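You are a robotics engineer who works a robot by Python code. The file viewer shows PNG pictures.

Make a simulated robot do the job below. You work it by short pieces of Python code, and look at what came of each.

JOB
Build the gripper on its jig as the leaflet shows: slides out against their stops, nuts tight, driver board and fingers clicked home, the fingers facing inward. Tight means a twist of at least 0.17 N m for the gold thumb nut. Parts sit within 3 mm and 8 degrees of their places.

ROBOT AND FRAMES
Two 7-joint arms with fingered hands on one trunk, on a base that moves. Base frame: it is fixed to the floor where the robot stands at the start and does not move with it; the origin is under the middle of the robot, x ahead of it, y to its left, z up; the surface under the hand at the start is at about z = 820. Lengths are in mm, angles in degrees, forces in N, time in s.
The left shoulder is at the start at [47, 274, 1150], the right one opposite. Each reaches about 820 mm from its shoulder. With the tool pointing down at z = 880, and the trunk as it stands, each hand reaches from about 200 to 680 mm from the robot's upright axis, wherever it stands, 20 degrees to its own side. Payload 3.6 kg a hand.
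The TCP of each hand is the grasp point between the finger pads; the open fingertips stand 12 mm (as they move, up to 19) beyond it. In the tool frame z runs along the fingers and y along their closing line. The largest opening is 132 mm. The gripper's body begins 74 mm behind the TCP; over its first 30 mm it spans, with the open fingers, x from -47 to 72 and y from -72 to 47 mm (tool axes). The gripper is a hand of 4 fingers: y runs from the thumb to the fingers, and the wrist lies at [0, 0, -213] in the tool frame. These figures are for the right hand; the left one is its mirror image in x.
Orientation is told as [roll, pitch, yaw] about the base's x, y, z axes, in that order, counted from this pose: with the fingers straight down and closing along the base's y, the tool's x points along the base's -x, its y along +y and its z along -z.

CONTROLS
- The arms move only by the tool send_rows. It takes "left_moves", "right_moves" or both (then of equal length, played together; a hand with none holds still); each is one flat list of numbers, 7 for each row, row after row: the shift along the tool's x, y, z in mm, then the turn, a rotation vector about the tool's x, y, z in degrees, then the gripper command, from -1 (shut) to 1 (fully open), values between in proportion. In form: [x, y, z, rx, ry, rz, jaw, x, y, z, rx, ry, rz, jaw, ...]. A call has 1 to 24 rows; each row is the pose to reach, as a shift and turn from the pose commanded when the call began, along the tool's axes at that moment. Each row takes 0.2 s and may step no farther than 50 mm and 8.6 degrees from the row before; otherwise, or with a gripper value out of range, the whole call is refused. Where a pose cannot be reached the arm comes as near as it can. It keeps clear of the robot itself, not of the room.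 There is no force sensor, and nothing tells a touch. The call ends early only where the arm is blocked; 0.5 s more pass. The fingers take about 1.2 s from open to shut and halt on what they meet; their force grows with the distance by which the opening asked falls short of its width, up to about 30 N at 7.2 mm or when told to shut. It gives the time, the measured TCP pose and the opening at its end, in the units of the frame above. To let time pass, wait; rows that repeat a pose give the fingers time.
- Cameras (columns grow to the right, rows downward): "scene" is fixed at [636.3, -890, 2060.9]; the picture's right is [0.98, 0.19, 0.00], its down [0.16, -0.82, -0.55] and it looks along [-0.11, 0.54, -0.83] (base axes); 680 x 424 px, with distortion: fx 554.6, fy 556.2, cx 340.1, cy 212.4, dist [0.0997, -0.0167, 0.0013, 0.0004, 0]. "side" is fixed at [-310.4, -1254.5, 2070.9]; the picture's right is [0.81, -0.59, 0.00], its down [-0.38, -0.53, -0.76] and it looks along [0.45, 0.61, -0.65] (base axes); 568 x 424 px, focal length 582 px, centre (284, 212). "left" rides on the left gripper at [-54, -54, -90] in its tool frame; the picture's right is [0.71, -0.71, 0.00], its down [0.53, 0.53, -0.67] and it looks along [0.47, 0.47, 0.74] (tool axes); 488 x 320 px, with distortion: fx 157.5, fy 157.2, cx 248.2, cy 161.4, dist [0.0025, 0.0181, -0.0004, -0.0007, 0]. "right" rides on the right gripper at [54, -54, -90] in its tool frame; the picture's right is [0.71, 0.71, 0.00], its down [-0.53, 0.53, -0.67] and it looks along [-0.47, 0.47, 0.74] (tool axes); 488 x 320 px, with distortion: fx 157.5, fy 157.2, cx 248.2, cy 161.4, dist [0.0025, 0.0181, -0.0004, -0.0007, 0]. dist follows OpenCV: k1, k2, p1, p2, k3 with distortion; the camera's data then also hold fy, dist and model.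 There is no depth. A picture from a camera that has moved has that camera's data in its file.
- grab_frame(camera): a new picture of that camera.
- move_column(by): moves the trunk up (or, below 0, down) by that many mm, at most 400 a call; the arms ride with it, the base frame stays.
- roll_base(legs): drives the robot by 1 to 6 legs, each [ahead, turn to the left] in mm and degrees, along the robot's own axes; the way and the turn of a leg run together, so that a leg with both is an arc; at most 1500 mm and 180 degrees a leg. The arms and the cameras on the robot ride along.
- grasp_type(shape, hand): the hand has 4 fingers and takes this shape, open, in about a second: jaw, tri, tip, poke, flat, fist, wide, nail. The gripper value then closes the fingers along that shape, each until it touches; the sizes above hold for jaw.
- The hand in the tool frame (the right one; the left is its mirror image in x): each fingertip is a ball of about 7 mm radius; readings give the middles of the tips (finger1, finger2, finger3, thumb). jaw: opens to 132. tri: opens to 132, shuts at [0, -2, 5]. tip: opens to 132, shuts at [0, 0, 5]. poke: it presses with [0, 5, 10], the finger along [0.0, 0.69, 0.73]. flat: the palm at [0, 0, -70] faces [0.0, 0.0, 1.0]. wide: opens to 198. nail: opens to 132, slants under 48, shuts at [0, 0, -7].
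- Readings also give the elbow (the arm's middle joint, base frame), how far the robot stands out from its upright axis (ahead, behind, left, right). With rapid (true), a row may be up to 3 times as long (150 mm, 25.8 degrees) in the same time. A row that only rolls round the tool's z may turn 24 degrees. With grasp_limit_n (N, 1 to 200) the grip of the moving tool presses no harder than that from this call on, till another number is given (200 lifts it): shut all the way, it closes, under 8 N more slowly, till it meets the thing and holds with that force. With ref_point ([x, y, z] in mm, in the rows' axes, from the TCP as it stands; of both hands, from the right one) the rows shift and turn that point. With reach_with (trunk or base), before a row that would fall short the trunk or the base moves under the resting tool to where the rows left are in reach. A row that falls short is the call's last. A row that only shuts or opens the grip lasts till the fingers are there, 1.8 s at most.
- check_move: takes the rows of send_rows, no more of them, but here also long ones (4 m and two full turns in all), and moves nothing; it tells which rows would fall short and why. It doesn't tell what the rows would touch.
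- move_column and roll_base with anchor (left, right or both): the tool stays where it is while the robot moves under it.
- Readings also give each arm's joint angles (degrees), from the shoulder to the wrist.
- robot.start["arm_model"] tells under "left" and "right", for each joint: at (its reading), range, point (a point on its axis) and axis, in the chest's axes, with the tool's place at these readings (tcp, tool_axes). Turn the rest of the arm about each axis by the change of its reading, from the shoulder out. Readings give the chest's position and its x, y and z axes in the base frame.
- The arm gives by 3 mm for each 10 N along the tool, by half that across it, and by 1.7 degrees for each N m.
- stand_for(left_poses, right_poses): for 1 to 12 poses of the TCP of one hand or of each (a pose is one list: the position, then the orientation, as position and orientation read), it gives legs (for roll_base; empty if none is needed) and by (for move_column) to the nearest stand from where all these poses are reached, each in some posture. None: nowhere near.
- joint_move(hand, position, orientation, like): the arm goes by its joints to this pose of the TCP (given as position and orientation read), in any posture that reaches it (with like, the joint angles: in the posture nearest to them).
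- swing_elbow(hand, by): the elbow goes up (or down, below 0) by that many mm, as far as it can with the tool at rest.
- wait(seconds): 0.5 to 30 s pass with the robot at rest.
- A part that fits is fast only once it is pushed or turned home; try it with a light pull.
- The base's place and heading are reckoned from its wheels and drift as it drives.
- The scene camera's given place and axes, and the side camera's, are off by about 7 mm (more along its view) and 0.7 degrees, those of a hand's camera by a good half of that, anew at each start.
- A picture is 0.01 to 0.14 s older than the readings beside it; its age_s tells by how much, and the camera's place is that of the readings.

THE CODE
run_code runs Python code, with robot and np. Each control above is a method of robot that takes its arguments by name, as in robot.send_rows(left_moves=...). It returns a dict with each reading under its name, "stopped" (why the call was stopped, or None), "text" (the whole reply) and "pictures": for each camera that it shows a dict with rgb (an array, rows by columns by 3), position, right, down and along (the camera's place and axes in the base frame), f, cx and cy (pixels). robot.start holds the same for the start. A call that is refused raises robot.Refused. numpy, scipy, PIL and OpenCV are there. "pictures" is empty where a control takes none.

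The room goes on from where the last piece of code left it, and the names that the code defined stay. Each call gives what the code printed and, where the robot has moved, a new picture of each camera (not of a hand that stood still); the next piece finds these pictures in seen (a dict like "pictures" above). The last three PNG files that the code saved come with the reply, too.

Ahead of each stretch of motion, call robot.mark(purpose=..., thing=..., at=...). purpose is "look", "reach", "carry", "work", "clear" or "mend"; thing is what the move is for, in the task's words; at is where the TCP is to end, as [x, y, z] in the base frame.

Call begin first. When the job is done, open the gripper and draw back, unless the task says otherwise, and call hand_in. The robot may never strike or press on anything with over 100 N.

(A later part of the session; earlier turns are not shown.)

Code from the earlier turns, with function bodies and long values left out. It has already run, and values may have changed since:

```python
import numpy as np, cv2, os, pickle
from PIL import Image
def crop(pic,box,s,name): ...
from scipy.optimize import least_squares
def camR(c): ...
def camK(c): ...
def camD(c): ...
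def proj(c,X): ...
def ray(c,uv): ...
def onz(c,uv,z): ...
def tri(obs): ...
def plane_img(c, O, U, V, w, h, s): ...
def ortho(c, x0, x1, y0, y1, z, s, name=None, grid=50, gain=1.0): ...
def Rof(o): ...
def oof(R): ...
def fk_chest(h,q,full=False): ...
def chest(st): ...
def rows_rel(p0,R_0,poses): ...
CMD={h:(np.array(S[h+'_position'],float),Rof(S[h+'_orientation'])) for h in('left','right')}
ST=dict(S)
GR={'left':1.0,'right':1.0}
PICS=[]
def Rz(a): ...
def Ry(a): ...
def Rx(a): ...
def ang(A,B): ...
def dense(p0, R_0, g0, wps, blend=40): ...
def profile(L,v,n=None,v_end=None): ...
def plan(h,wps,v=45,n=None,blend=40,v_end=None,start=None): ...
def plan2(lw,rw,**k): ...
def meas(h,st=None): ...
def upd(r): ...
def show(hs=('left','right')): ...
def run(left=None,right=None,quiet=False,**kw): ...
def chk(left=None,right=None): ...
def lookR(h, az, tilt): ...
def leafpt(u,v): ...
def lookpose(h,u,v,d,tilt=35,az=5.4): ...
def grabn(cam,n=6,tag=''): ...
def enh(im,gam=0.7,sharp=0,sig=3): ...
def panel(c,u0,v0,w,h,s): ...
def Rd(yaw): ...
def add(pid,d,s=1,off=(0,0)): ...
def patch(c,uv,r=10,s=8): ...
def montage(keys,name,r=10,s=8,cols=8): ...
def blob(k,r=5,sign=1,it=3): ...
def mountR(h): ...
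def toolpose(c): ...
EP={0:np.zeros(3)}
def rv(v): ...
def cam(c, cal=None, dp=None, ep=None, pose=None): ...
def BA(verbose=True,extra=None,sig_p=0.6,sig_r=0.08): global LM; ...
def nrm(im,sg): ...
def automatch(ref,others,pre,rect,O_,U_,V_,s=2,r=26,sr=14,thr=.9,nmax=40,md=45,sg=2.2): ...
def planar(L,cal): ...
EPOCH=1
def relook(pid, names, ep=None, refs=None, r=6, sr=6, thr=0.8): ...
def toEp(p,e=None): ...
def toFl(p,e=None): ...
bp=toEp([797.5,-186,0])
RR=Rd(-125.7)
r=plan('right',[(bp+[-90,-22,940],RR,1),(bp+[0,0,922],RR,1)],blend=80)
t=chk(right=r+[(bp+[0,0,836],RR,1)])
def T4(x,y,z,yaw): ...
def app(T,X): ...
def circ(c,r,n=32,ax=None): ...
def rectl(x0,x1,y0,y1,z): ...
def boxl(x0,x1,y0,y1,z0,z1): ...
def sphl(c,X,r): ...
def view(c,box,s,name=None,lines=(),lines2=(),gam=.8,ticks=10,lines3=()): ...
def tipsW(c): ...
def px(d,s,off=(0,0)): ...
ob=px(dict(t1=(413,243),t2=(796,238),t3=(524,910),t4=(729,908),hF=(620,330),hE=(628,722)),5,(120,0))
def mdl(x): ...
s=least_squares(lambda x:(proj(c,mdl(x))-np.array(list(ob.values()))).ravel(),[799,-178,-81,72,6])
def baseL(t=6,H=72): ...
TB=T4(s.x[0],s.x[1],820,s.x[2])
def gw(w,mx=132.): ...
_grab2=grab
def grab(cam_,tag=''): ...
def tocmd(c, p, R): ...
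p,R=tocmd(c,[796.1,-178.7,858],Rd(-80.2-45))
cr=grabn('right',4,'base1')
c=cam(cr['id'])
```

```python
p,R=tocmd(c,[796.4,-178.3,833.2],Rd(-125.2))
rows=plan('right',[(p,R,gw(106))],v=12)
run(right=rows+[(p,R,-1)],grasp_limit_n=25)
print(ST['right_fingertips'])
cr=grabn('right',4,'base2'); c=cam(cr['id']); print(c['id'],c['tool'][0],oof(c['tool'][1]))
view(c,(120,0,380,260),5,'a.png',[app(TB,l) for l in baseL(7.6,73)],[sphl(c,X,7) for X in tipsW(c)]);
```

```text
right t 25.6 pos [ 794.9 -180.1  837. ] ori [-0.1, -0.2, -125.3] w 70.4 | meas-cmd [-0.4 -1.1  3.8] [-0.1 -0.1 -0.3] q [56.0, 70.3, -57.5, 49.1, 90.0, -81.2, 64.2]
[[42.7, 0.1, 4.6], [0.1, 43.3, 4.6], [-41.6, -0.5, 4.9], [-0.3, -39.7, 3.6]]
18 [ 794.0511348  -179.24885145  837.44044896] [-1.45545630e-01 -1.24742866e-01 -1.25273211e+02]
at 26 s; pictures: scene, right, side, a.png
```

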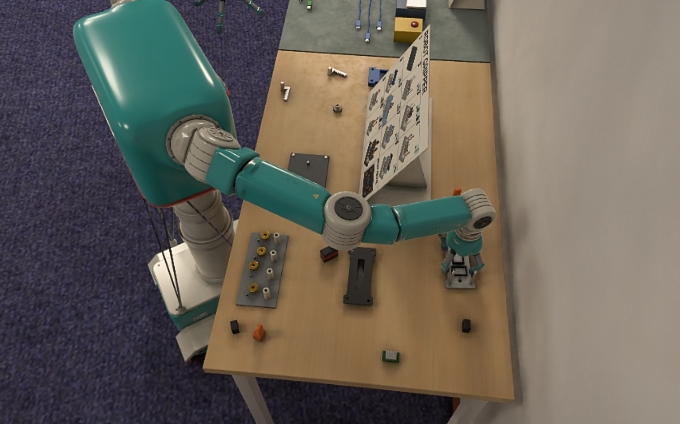

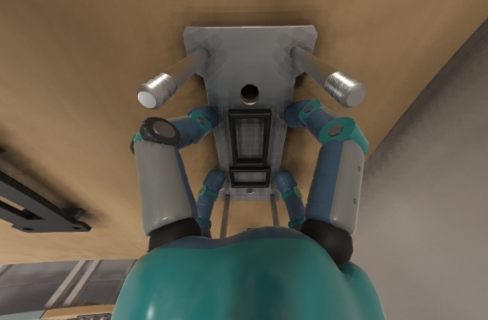

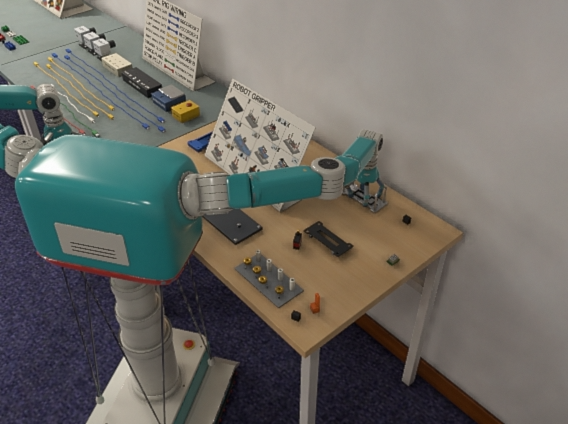

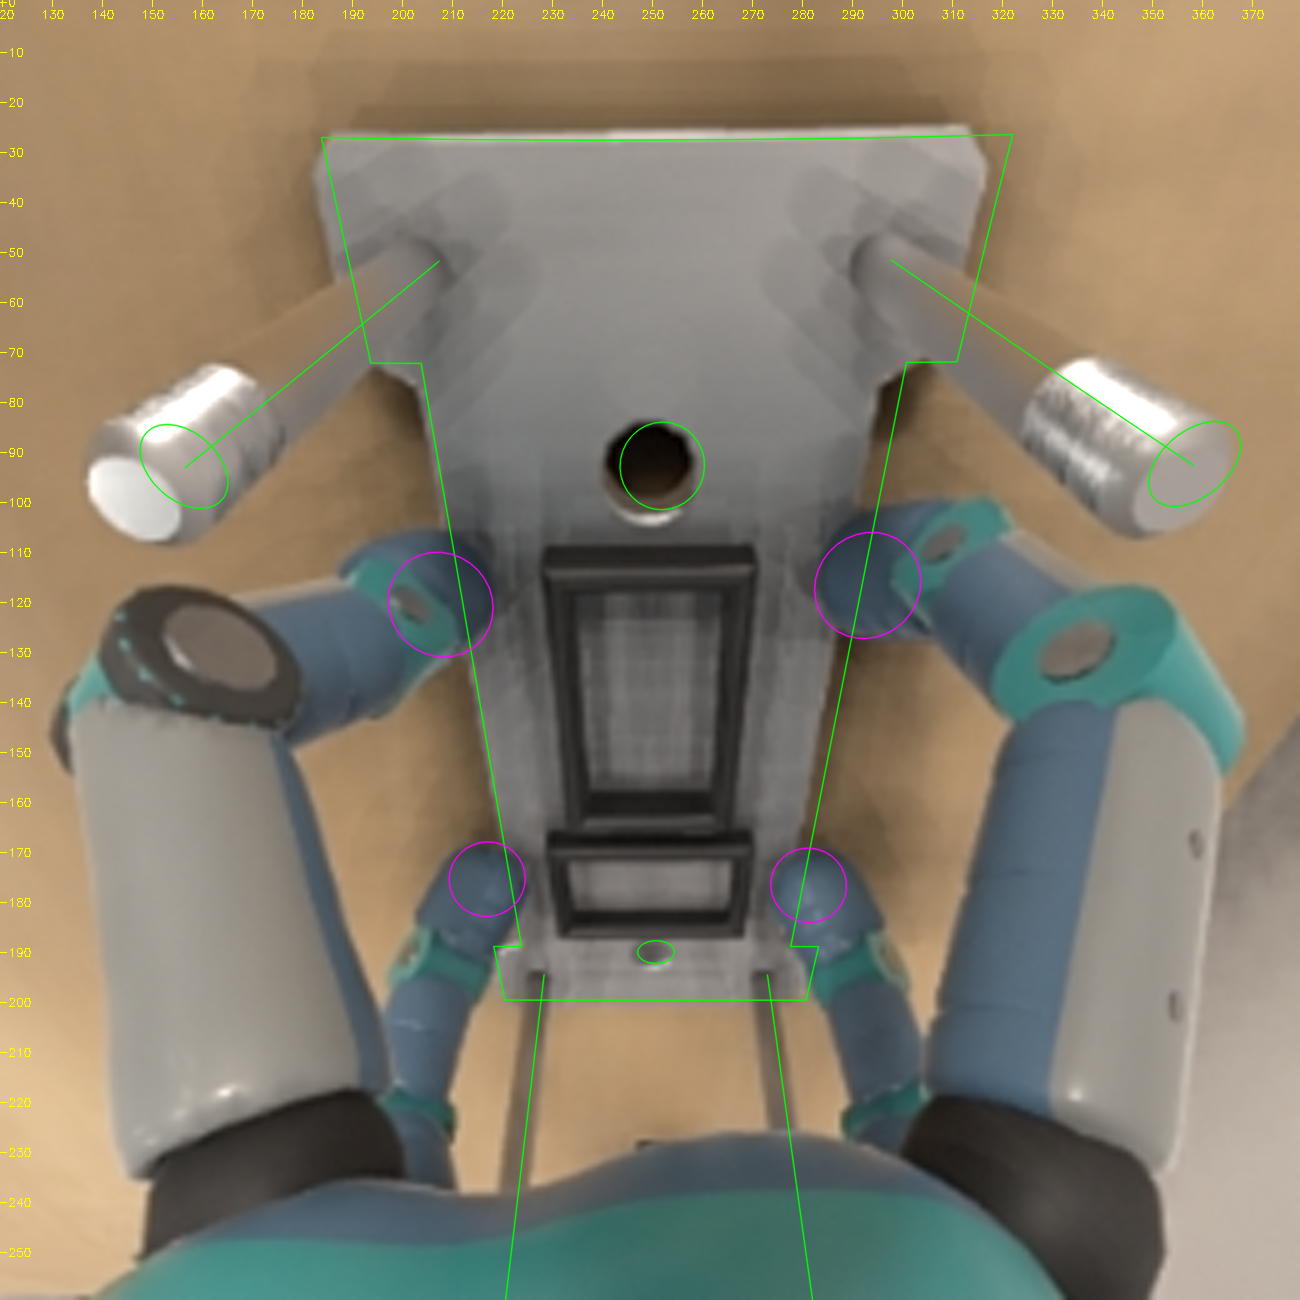

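```python
robot.mark(purpose='mend',thing='base plate',at=[795,-179,831])
p,R=CMD['right']
run(right=[(p+[0,0,3],R,gw(107)),(p+[0,0,3],R,gw(107)),(p+[0,0,0],R,gw(107)),(p+[0,0,-2.5],R,gw(107)),(p+[0,0,-4],R,gw(107))],grasp_limit_n=10)
print(ST['right_fingertips'])
cr=grabn('right',2,'base3'); c=cam(cr['id']); print(c['id'],c['tool'][0],oof(c['tool'][1]))
view(c,(120,0,380,260),5,'a.png',[app(TB,l) for l in baseL(6,72)],[sphl(c,X,7) for X in tipsW(c)]);
```

```text
right t 26.8 pos [ 794.3 -180.3  832. ] ori [-0.1, -0.2, -125.3] w 107.9 | meas-cmd [-1.  -1.3  2.8] [-0.1 -0.1 -0.3] q [55.8, 69.8, -57.5, 48.4, 89.8, -80.8, 63.8]
[[60.6, -0.4, 4.4], [-0.1, 60.6, 5.3], [-61.1, 0.3, 5.1], [-0.4, -59.9, 4.8]]
19 [ 794.64456908 -179.64040709  831.43843086] [-7.54623008e-02 -1.56575611e-01 -1.25177710e+02]
at 27 s; pictures: scene, right, side, a.png
```

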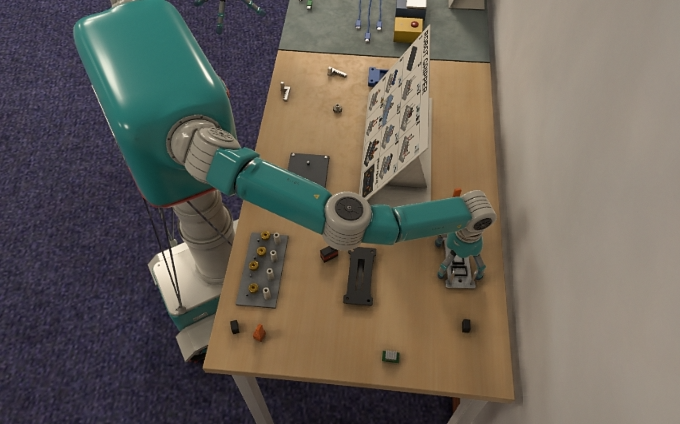

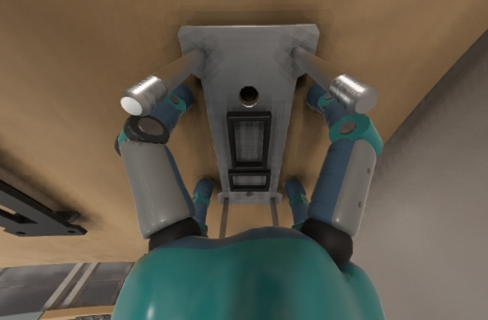

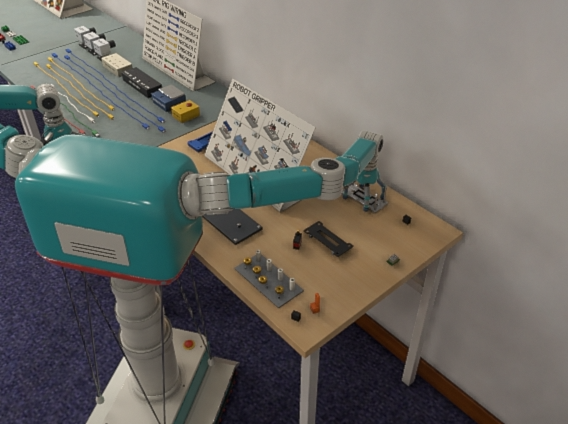

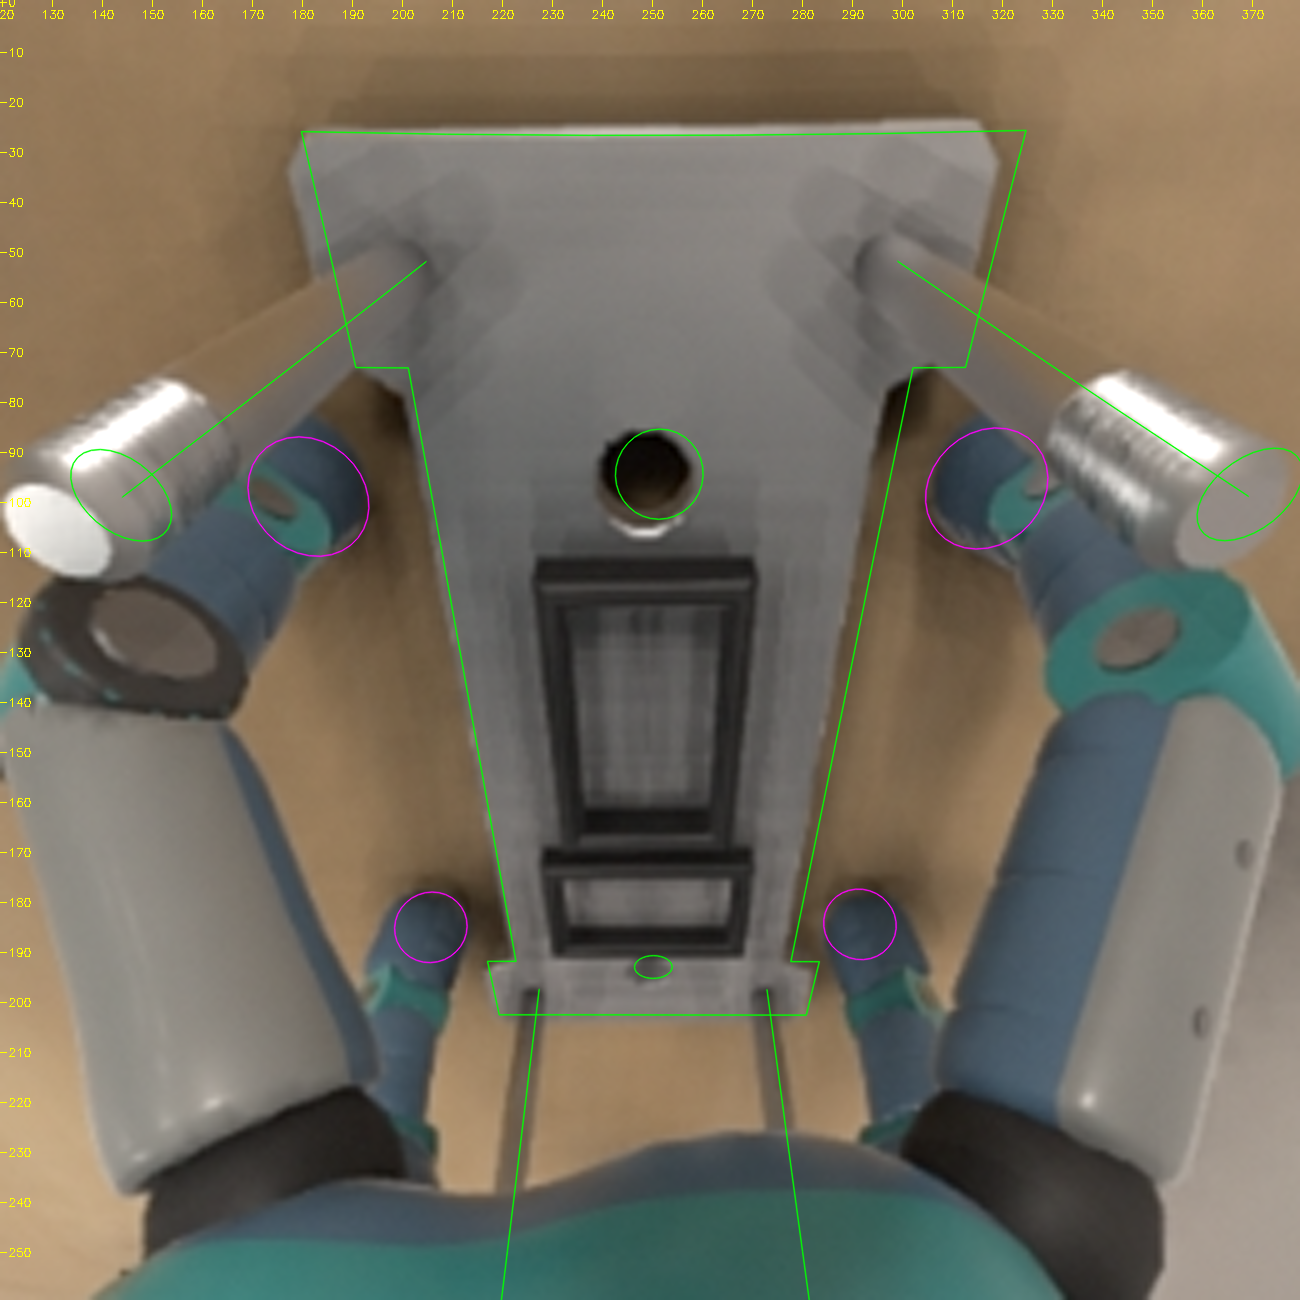

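```python
p,R=CMD['right']
run(right=[(p,R,-1)],grasp_limit_n=10)
print(ST['right_fingertips'])
cr=grabn('right',2,'base4'); c=cam(cr['id']); print(c['id'],c['tool'][0],oof(c['tool'][1]))
view(c,(120,0,380,260),5,'a.png',[],[sphl(c,X,7) for X in tipsW(c)]);
```

```text
right t 28.7 pos [ 795.9 -178.8  831.3] ori [0.0, -0.1, -125.3] w 80.2 | meas-cmd [0.6 0.2 2.1] [-0.  -0.3 -0.3] q [55.8, 69.9, -57.4, 48.5, 89.8, -80.7, 63.9]
[[46.3, 0.2, 4.7], [0.4, 46.6, 4.6], [-47.5, -0.8, 5.3], [-0.4, -48.4, 4.7]]
20 [ 796.04671676 -179.00949348  831.86997784] [-4.42404114e-03 -4.67862141e-02 -1.25243373e+02]
at 29 s; pictures: scene, right, side, a.png
```

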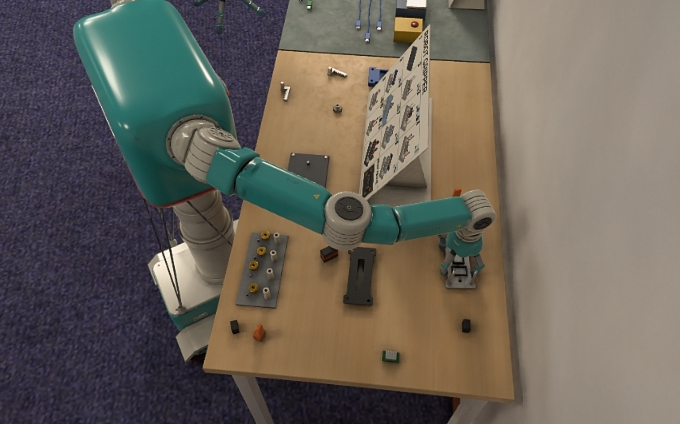

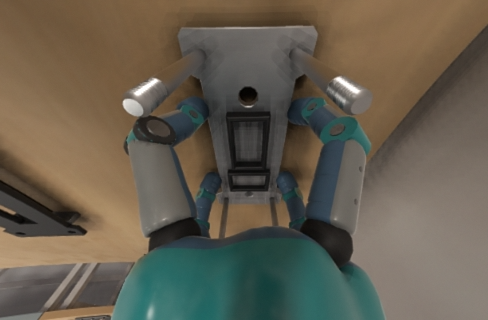

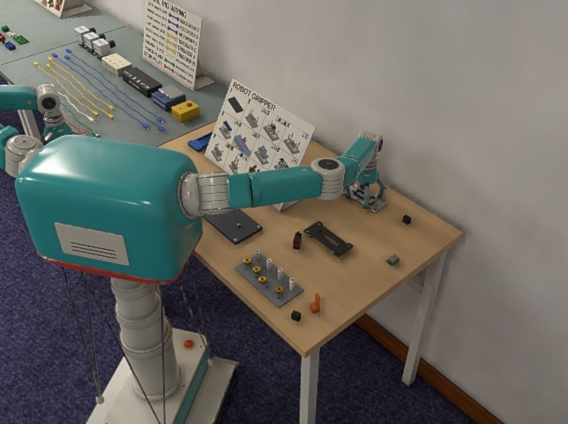

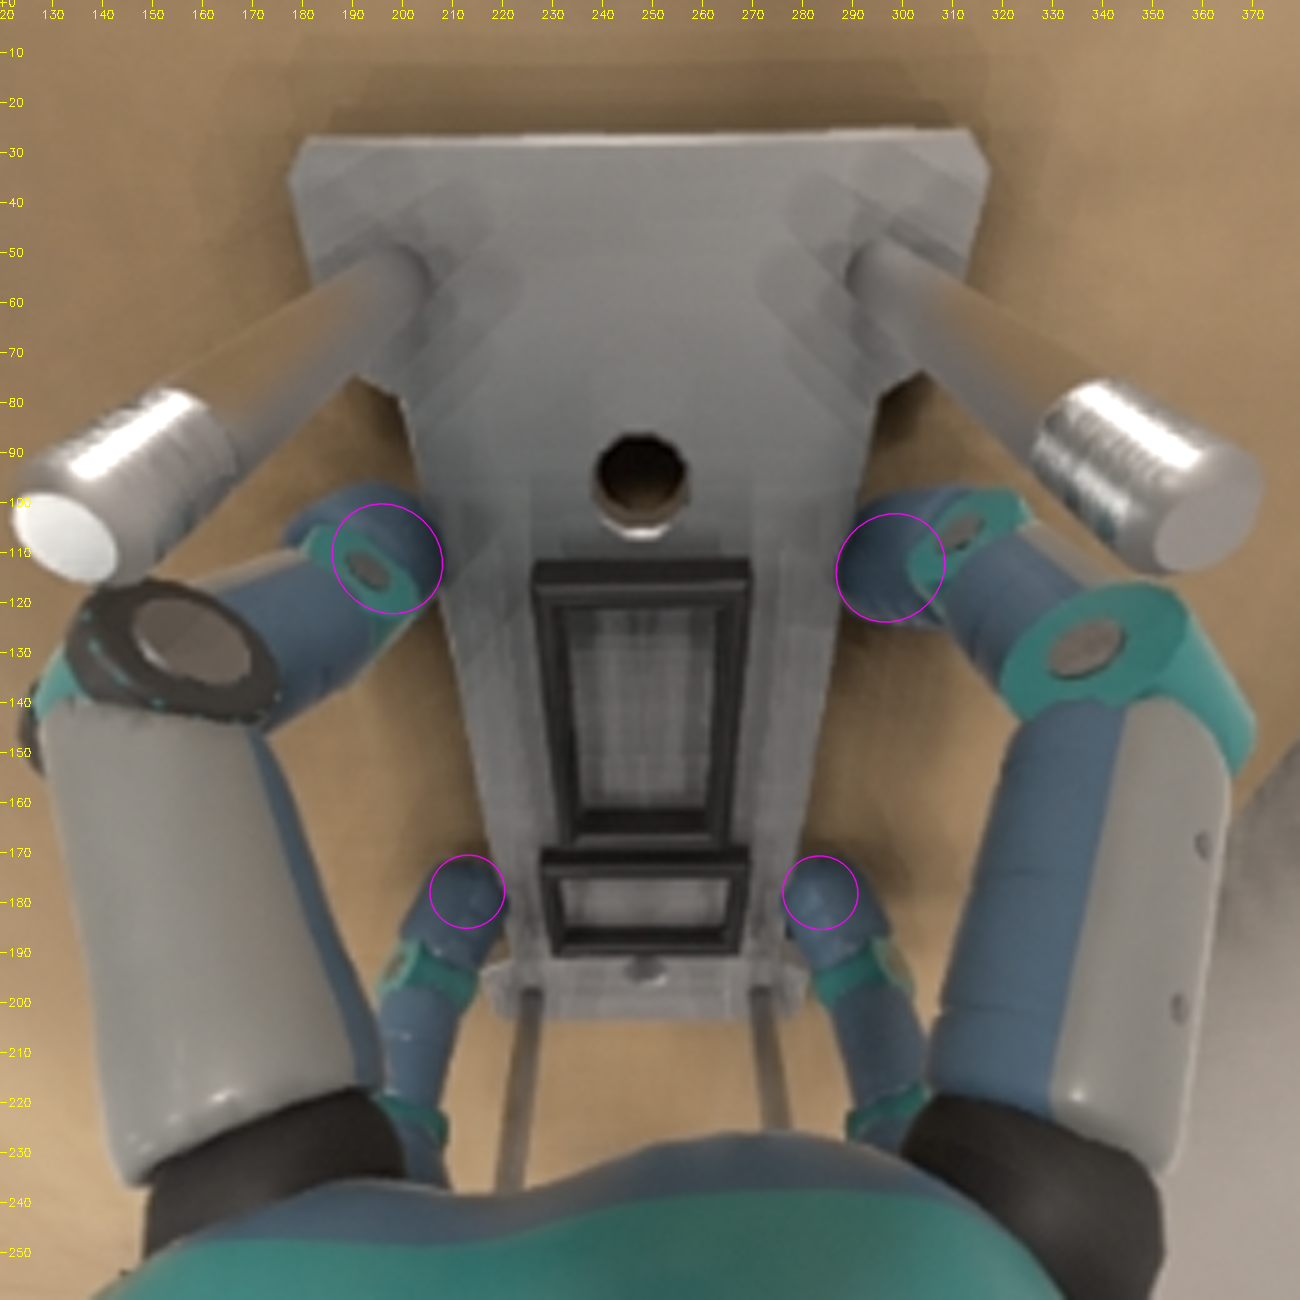

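```python
robot.mark(purpose='carry',thing='base plate',at=[370,-26,845])
p,R=CMD['right']
run(right=[(p+[0,0,d],R,-1) for d in(3,7,12,16)])
print(ST['right_fingertips'])
cr=grabn('right',2,'base5'); c=cam(cr['id']); print(c['id'],c['tool'][0],oof(c['tool'][1]))
view(c,(120,0,380,260),5,'a.png',[],[sphl(c,X,7) for X in tipsW(c)]);
```

```text
right t 30.0 pos [ 796.2 -179.5  843.5] ori [-0.2, -0.3, -125.0] w 71.9 | meas-cmd [ 0.9 -0.5 -1.7] [-0.1  0.   0. ] q [56.5, 70.6, -57.2, 49.3, 89.8, -82.2, 64.2]
[[40.0, 0.4, 4.8], [0.0, 42.0, 4.6], [-44.0, 0.3, 5.2], [0.6, -42.9, 4.5]]
21 [ 795.69758791 -178.79227266  842.92630804] [  -0.21725663   -0.27132487 -125.10747137]
at 30 s; pictures: scene, right, side, a.png
```

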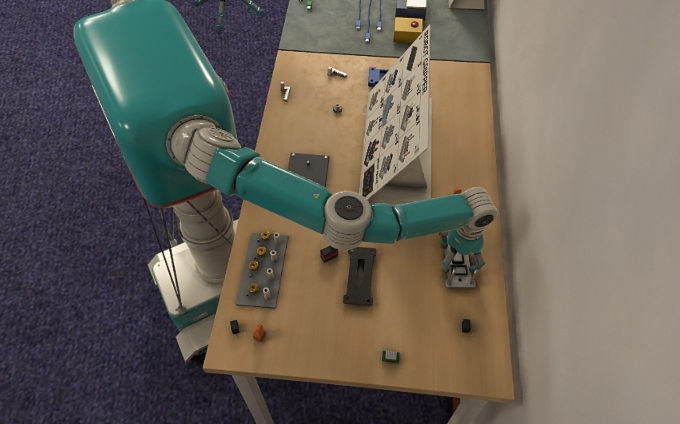

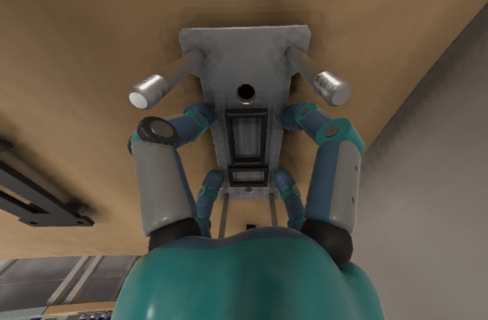

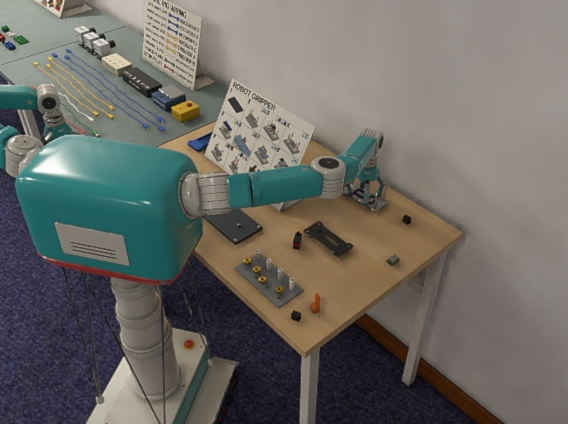

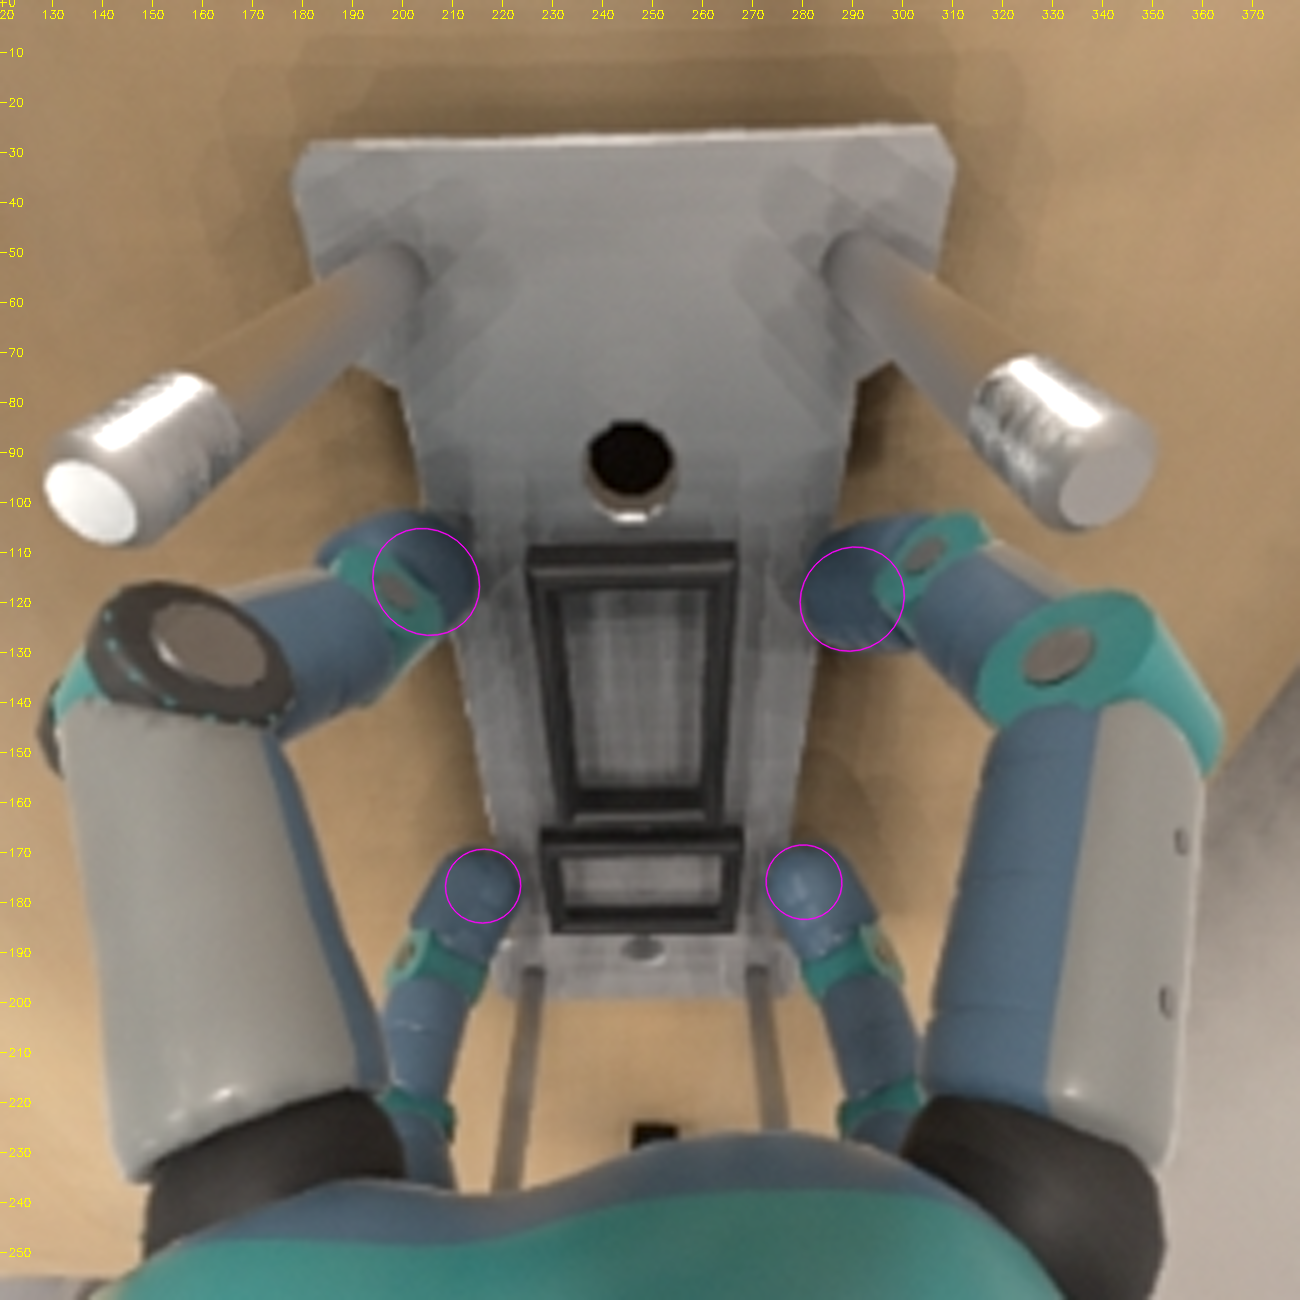

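```python
def fit6(c,ob,M,x0,w=None,prior=None):
    ks=list(ob)
    def f(x):
        R=rv(x[3:5].tolist()+[0])@Rz(x[5]); e=(proj(c,np.array([M[k] for k in ks],float)@R.T+x[:3])-np.array([ob[k] for k in ks])).ravel()
        return e if prior is None else np.r_[e,(x-x0)*prior]
    s=least_squares(f,np.array(x0,float)); return s.x,s.fun
MB=dict(t1=[-66,-25,72],t2=[-66,25,72],t3=[66,-25,72],t4=[66,25,72],hF=[-44,0,6],hE=[58,0,6],b3=[66,-25,6],b4=[66,25,6],c1=[-76,-32,6],c2=[-76,32,6])
obs={17:dict(t1=(291,388),t2=(1024,383),hF=(652,425),hE=(652,886),b3=(548,908),b4=(757,908)),
18:dict(t1=(134,497),t2=(1178,497),hF=(650,472),hE=(650,955),b3=(538,978),b4=(762,978)),
19:dict(t1=(57,530),t2=(1228,529),hF=(645,484),hE=(644,969),b3=(531,994),b4=(760,994)),
20:dict(t1=(65,535),t2=(1205,529),hF=(641,486),hE=(645,969),b3=(531,994),b4=(761,994)),
21:dict(t1=(91,501),t2=(1103,486),hF=(631,471),hE=(642,947),b3=(533,972),b4=(756,972))}
for i,o in obs.items():
    c=cam(i); x,r=fit6(c,px(o,5,(120,0)),MB,[796,-178,820,0,0,-80]); print(i,np.round(x,2),'rel tool',np.round(x[:3]-c['tool'][0],2),np.round(np.abs(r).max(),2))
c=cam(21); view(c,(170,90,330,200),9,'a.png',[],[],gam=.6);
cs=grabn('scene',4); cd=grabn('side',4)
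a=view(cam(cs['id']),(425,205,495,300),8,None,ticks=0); b=view(cam(cd['id']),(325,130,405,225),8,None,ticks=0); Image.fromarray(np.hstack([a,b])).save('b.png')
```

```text
17 [ 7.9670e+02 -1.7836e+02  8.2170e+02  2.7000e-01 -4.7000e-01 -8.0180e+01] rel tool [  1.55  -0.29 -35.58] 0.4
18 [ 7.9482e+02 -1.7905e+02  8.2291e+02  4.3000e-01 -1.5000e-01 -8.0130e+01] rel tool [  0.76   0.2  -14.53] 0.21
19 [ 7.9441e+02 -1.7897e+02  8.2178e+02  4.6000e-01  4.0000e-02 -8.0120e+01] rel tool [-0.24  0.67 -9.65] 0.57
20 [ 7.9574e+02 -1.7898e+02  8.2158e+02  3.5000e-01  0.0000e+00 -7.9930e+01] rel tool [ -0.31   0.03 -10.29] 0.53
21 [ 7.9434e+02 -1.7904e+02  8.2691e+02  5.3000e-01  7.0000e-02 -7.9190e+01] rel tool [ -1.36  -0.25 -16.02] 0.51
at 30 s; pictures: a.png, b.png
```

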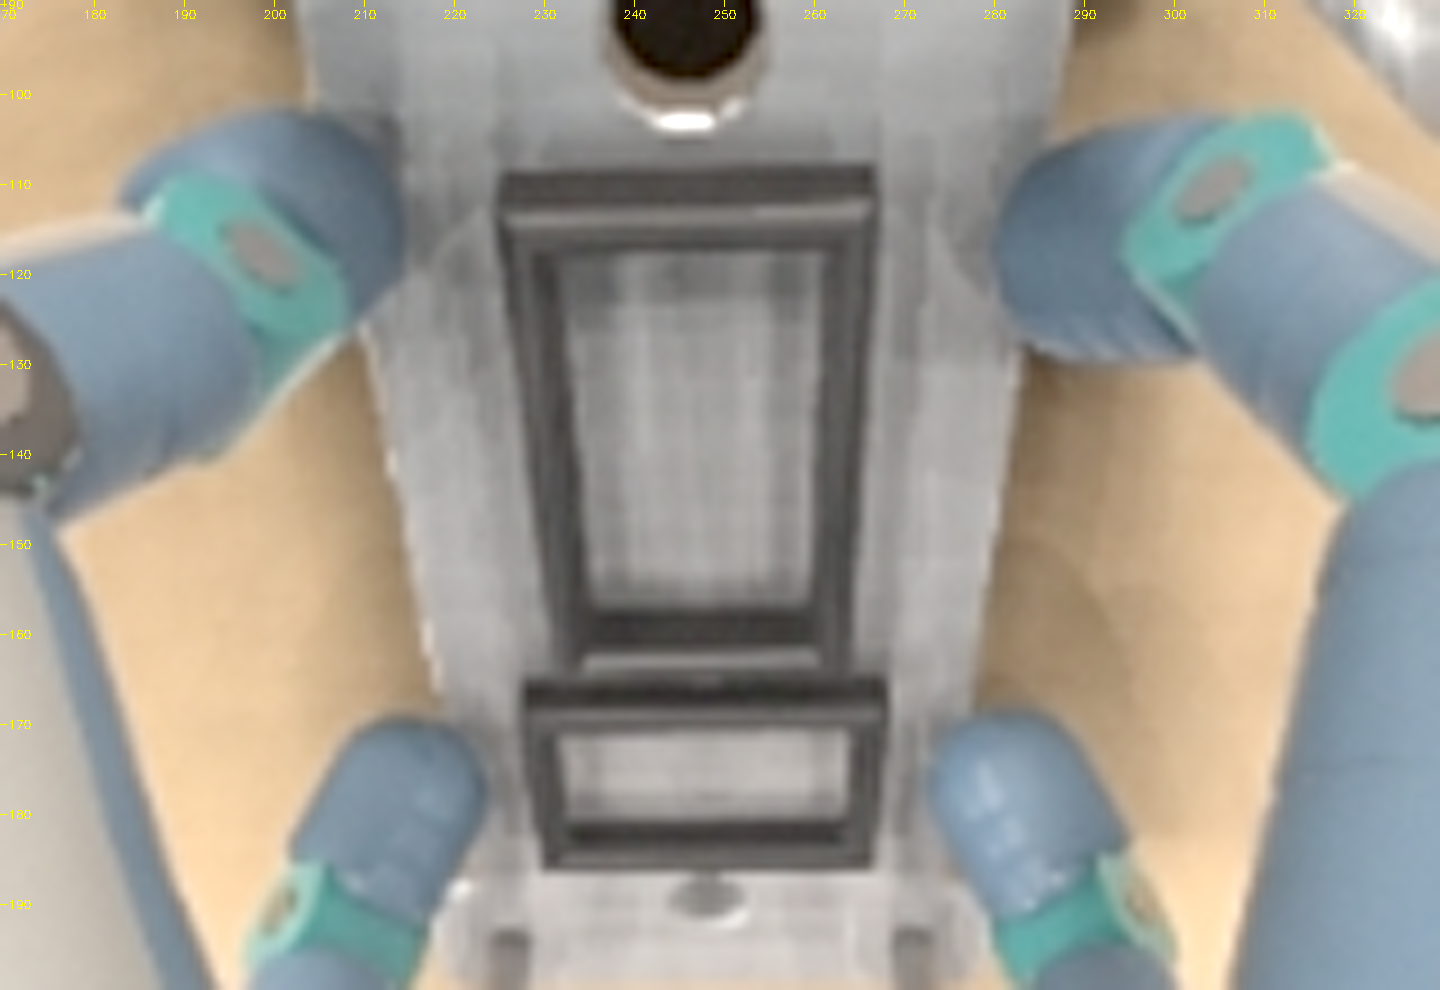

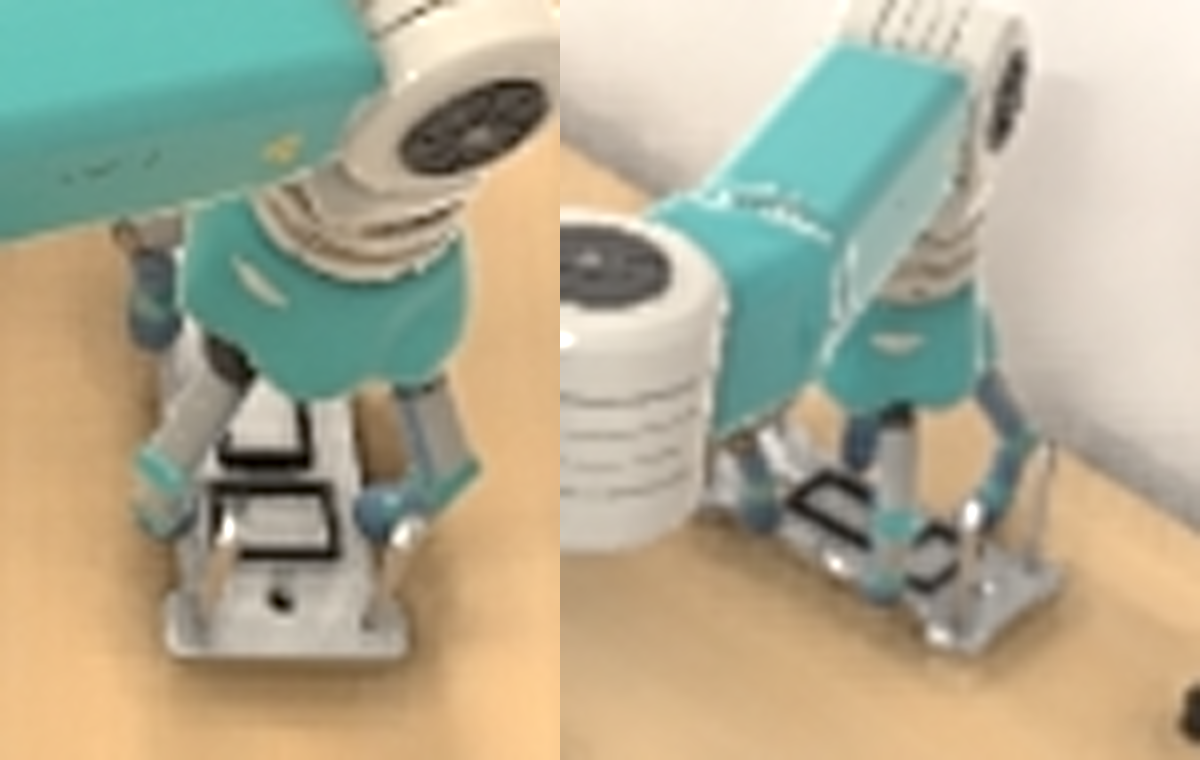

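```python
robot.mark(purpose='mend',thing='base plate',at=[796,-179,918])
p,R=CMD['right']
rows=[(p+[0,0,-3],R,-1),(p+[0,0,-6],R,-1),(p+[0,0,-6],R,gw(107))]
run(right=rows)
p2=p*[1,1,0]+[0,0,920]
run(right=plan('right',[(p2,R,gw(107)),(p2+[0,0,4],Rd(-80.2),1)],blend=8))
rr=robot.grasp_type(shape='tip',hand='right'); upd(rr); GR['right']=1.0
print(ST['right_fingertips'])
cr=grabn('right',3,'base6'); c=cam(cr['id']); print(c['id'],c['tool'][0],oof(c['tool'][1]))
view(c,(100,0,400,260),5,'a.png',[app(T4(795,-179,821.7,-79.5),l) for l in baseL(6,72)],[sphl(c,X,7) for X in tipsW(c)]);
T=T4(795.74,-178.98,821.58,-79.93)
im=plane_img(cam(20),app(T,[-80,40,6]),T[1]@[1,0,0],T[1]@[0,-1,0],160,80,8); im=np.ascontiguousarray(enh(im))
for u in range(-70,80,10):
    for v in range(-30,40,10): cv2.drawMarker(im,((u+80)*8,(40-v)*8),(0,255,255),cv2.MARKER_CROSS,5,1)
Image.fromarray(im).save('b.png')
```

```text
right t 31.4 pos [ 795.5 -178.4  839.5] ori [-0.2, -0.3, -125.2] w 105.4 | meas-cmd [0.2 0.6 0.3] [-0.1  0.  -0.2] q [56.2, 70.3, -57.1, 48.9, 89.7, -81.8, 64.1]
right t 33.7 pos [ 795.  -179.3  925.7] ori [0.1, 0.2, -80.3] w 129.9 | meas-cmd [-0.3 -0.3  1.7] [ 0.2 -0.1 -0.1] q [61.7, 75.3, -53.2, 53.0, 88.6, -91.3, 20.6]
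[[93.9, -0.6, -7.0], [-0.5, 73.0, 5.0], [-94.0, -0.1, -7.1], [-0.3, -73.5, 4.8]]
24 [ 796.09201016 -178.74166099  923.75088269] [ 7.19769637e-02  2.83555456e-01 -8.04031143e+01]
at 35 s; pictures: scene, right, side, a.png, b.png
```

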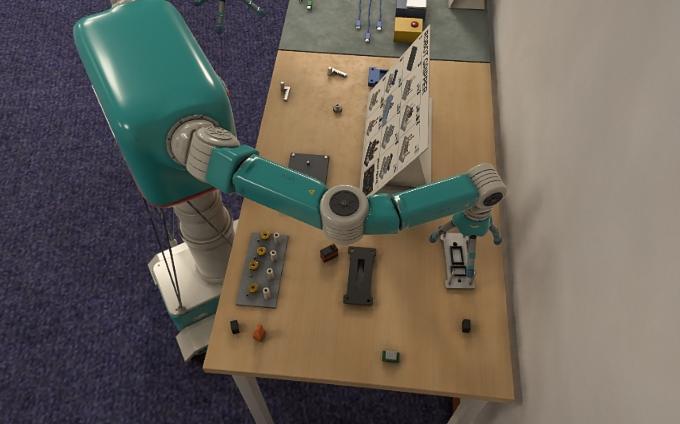

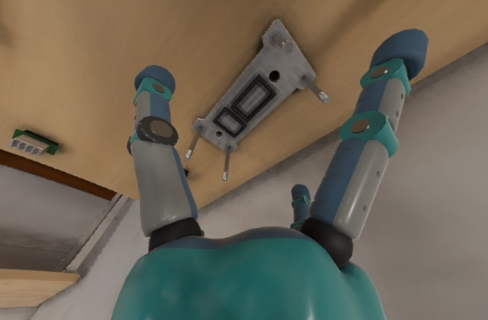

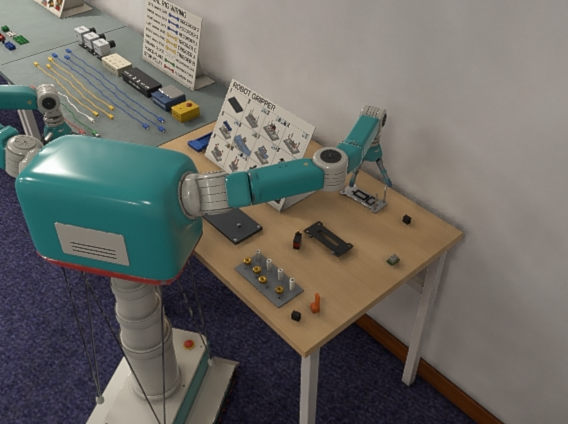

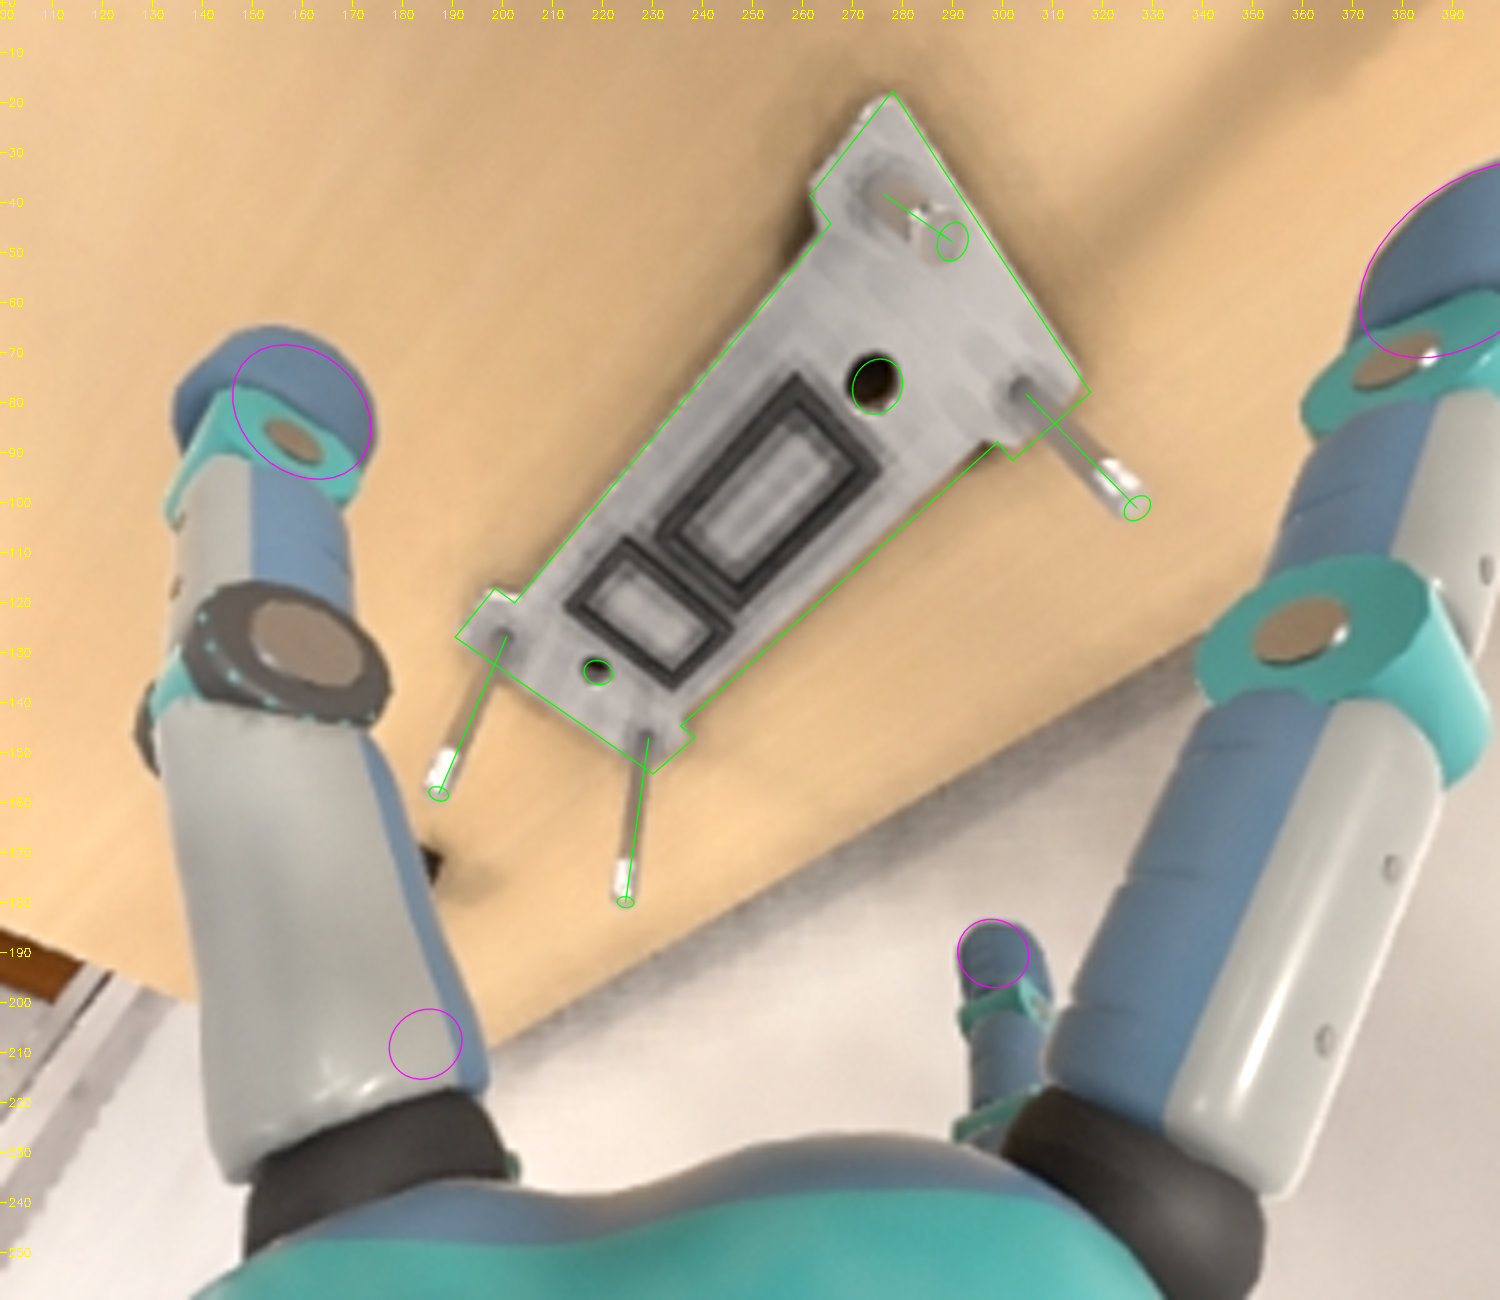

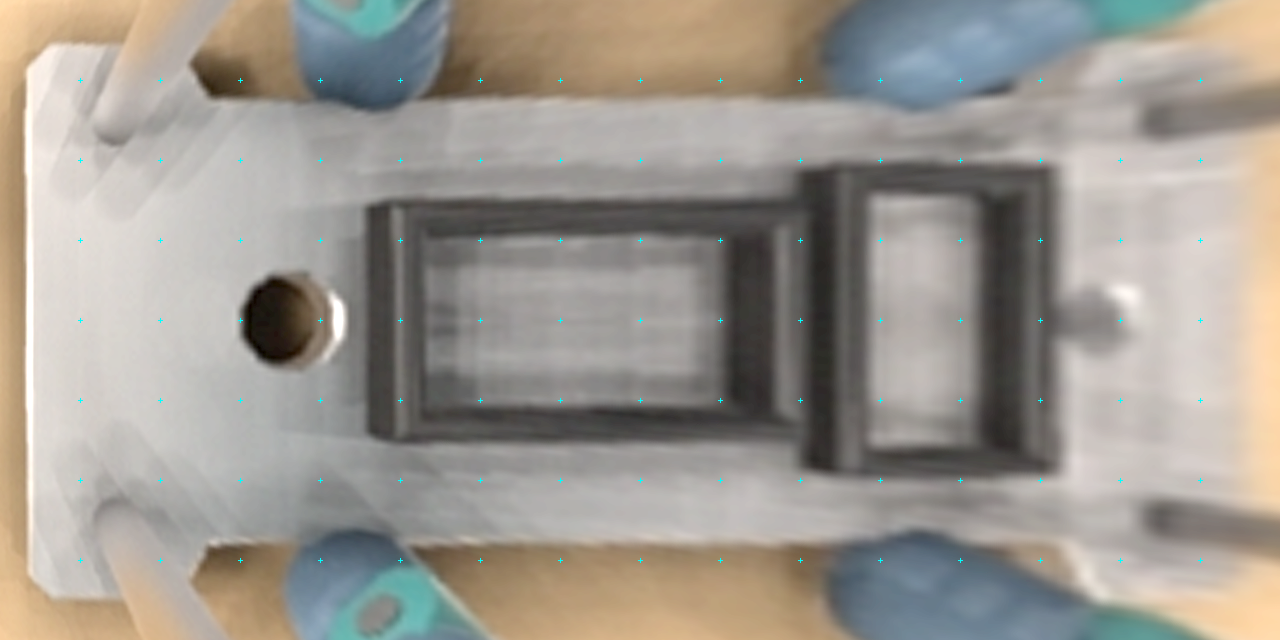

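```python
x,r_=fit6(c,px(dict(t1=(946,240),t2=(1133,505),t3=(437,791),t4=(624,899),hF=(874,385),hE=(597,671)),5,(100,0)),MB,[795,-179,821.7,0,0,-80],prior=np.array([0,0,0,2,2,0])); print(np.round(x,2),np.round(r_,1))
p,R=tocmd(c,[x[0],x[1],830.5],Rd(x[5]))
robot.mark(purpose='reach',thing='base plate',at=[float(v) for v in p])
run(right=plan('right',[(p+[0,0,40],R,gw(80)),(p,R,gw(78))],v=25,v_end=4))
print(ST['right_fingertips'])
run(right=[(p,R,-1)],grasp_limit_n=20)
print(ST['right_fingertips'])
cr=grabn('right',2,'base7'); c=cam(cr['id']); print(c['id'],c['tool'][0],oof(c['tool'][1]))
view(c,(100,0,400,260),5,'a.png',[],[sphl(c,X,7) for X in tipsW(c)]);
```

```text
[ 7.9466e+02 -1.7933e+02  8.2098e+02  3.0000e-02 -0.0000e+00 -7.9380e+01] [ 0.1 -0.1 -0.2  0.   0.1  0.1 -0.   0.1  0.   0.  -0.  -0.  -0.  -0.
 -0.   0.1 -0.   0. ]
right t 36.5 pos [ 794.3 -179.4  832.2] ori [0.3, -0.2, -79.0] w 78.2 | meas-cmd [0.4 0.2 1.5] [ 0.2 -0.4  0.2] q [54.1, 69.7, -54.9, 49.8, 87.8, -80.7, 18.6]
[[96.4, -1.0, -9.4], [0.2, 44.2, 4.8], [-94.9, 0.2, -8.4], [0.0, -48.0, 5.2]]
right t 37.4 pos [ 794.4 -179.   832.2] ori [0.2, -0.2, -79.1] w 64.2 | meas-cmd [0.5 0.6 1.5] [ 0.1 -0.3  0.1] q [54.2, 69.5, -54.9, 49.4, 87.8, -80.9, 18.5]
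[[96.1, 0.0, -8.7], [-0.5, 39.2, 5.5], [-94.9, 0.2, -8.4], [0.2, -36.4, 4.8]]
25 [ 794.44897671 -178.6219567   831.88225284] [  0.21465875  -0.17100003 -79.12707356]
at 37 s; pictures: scene, right, side, a.png
```

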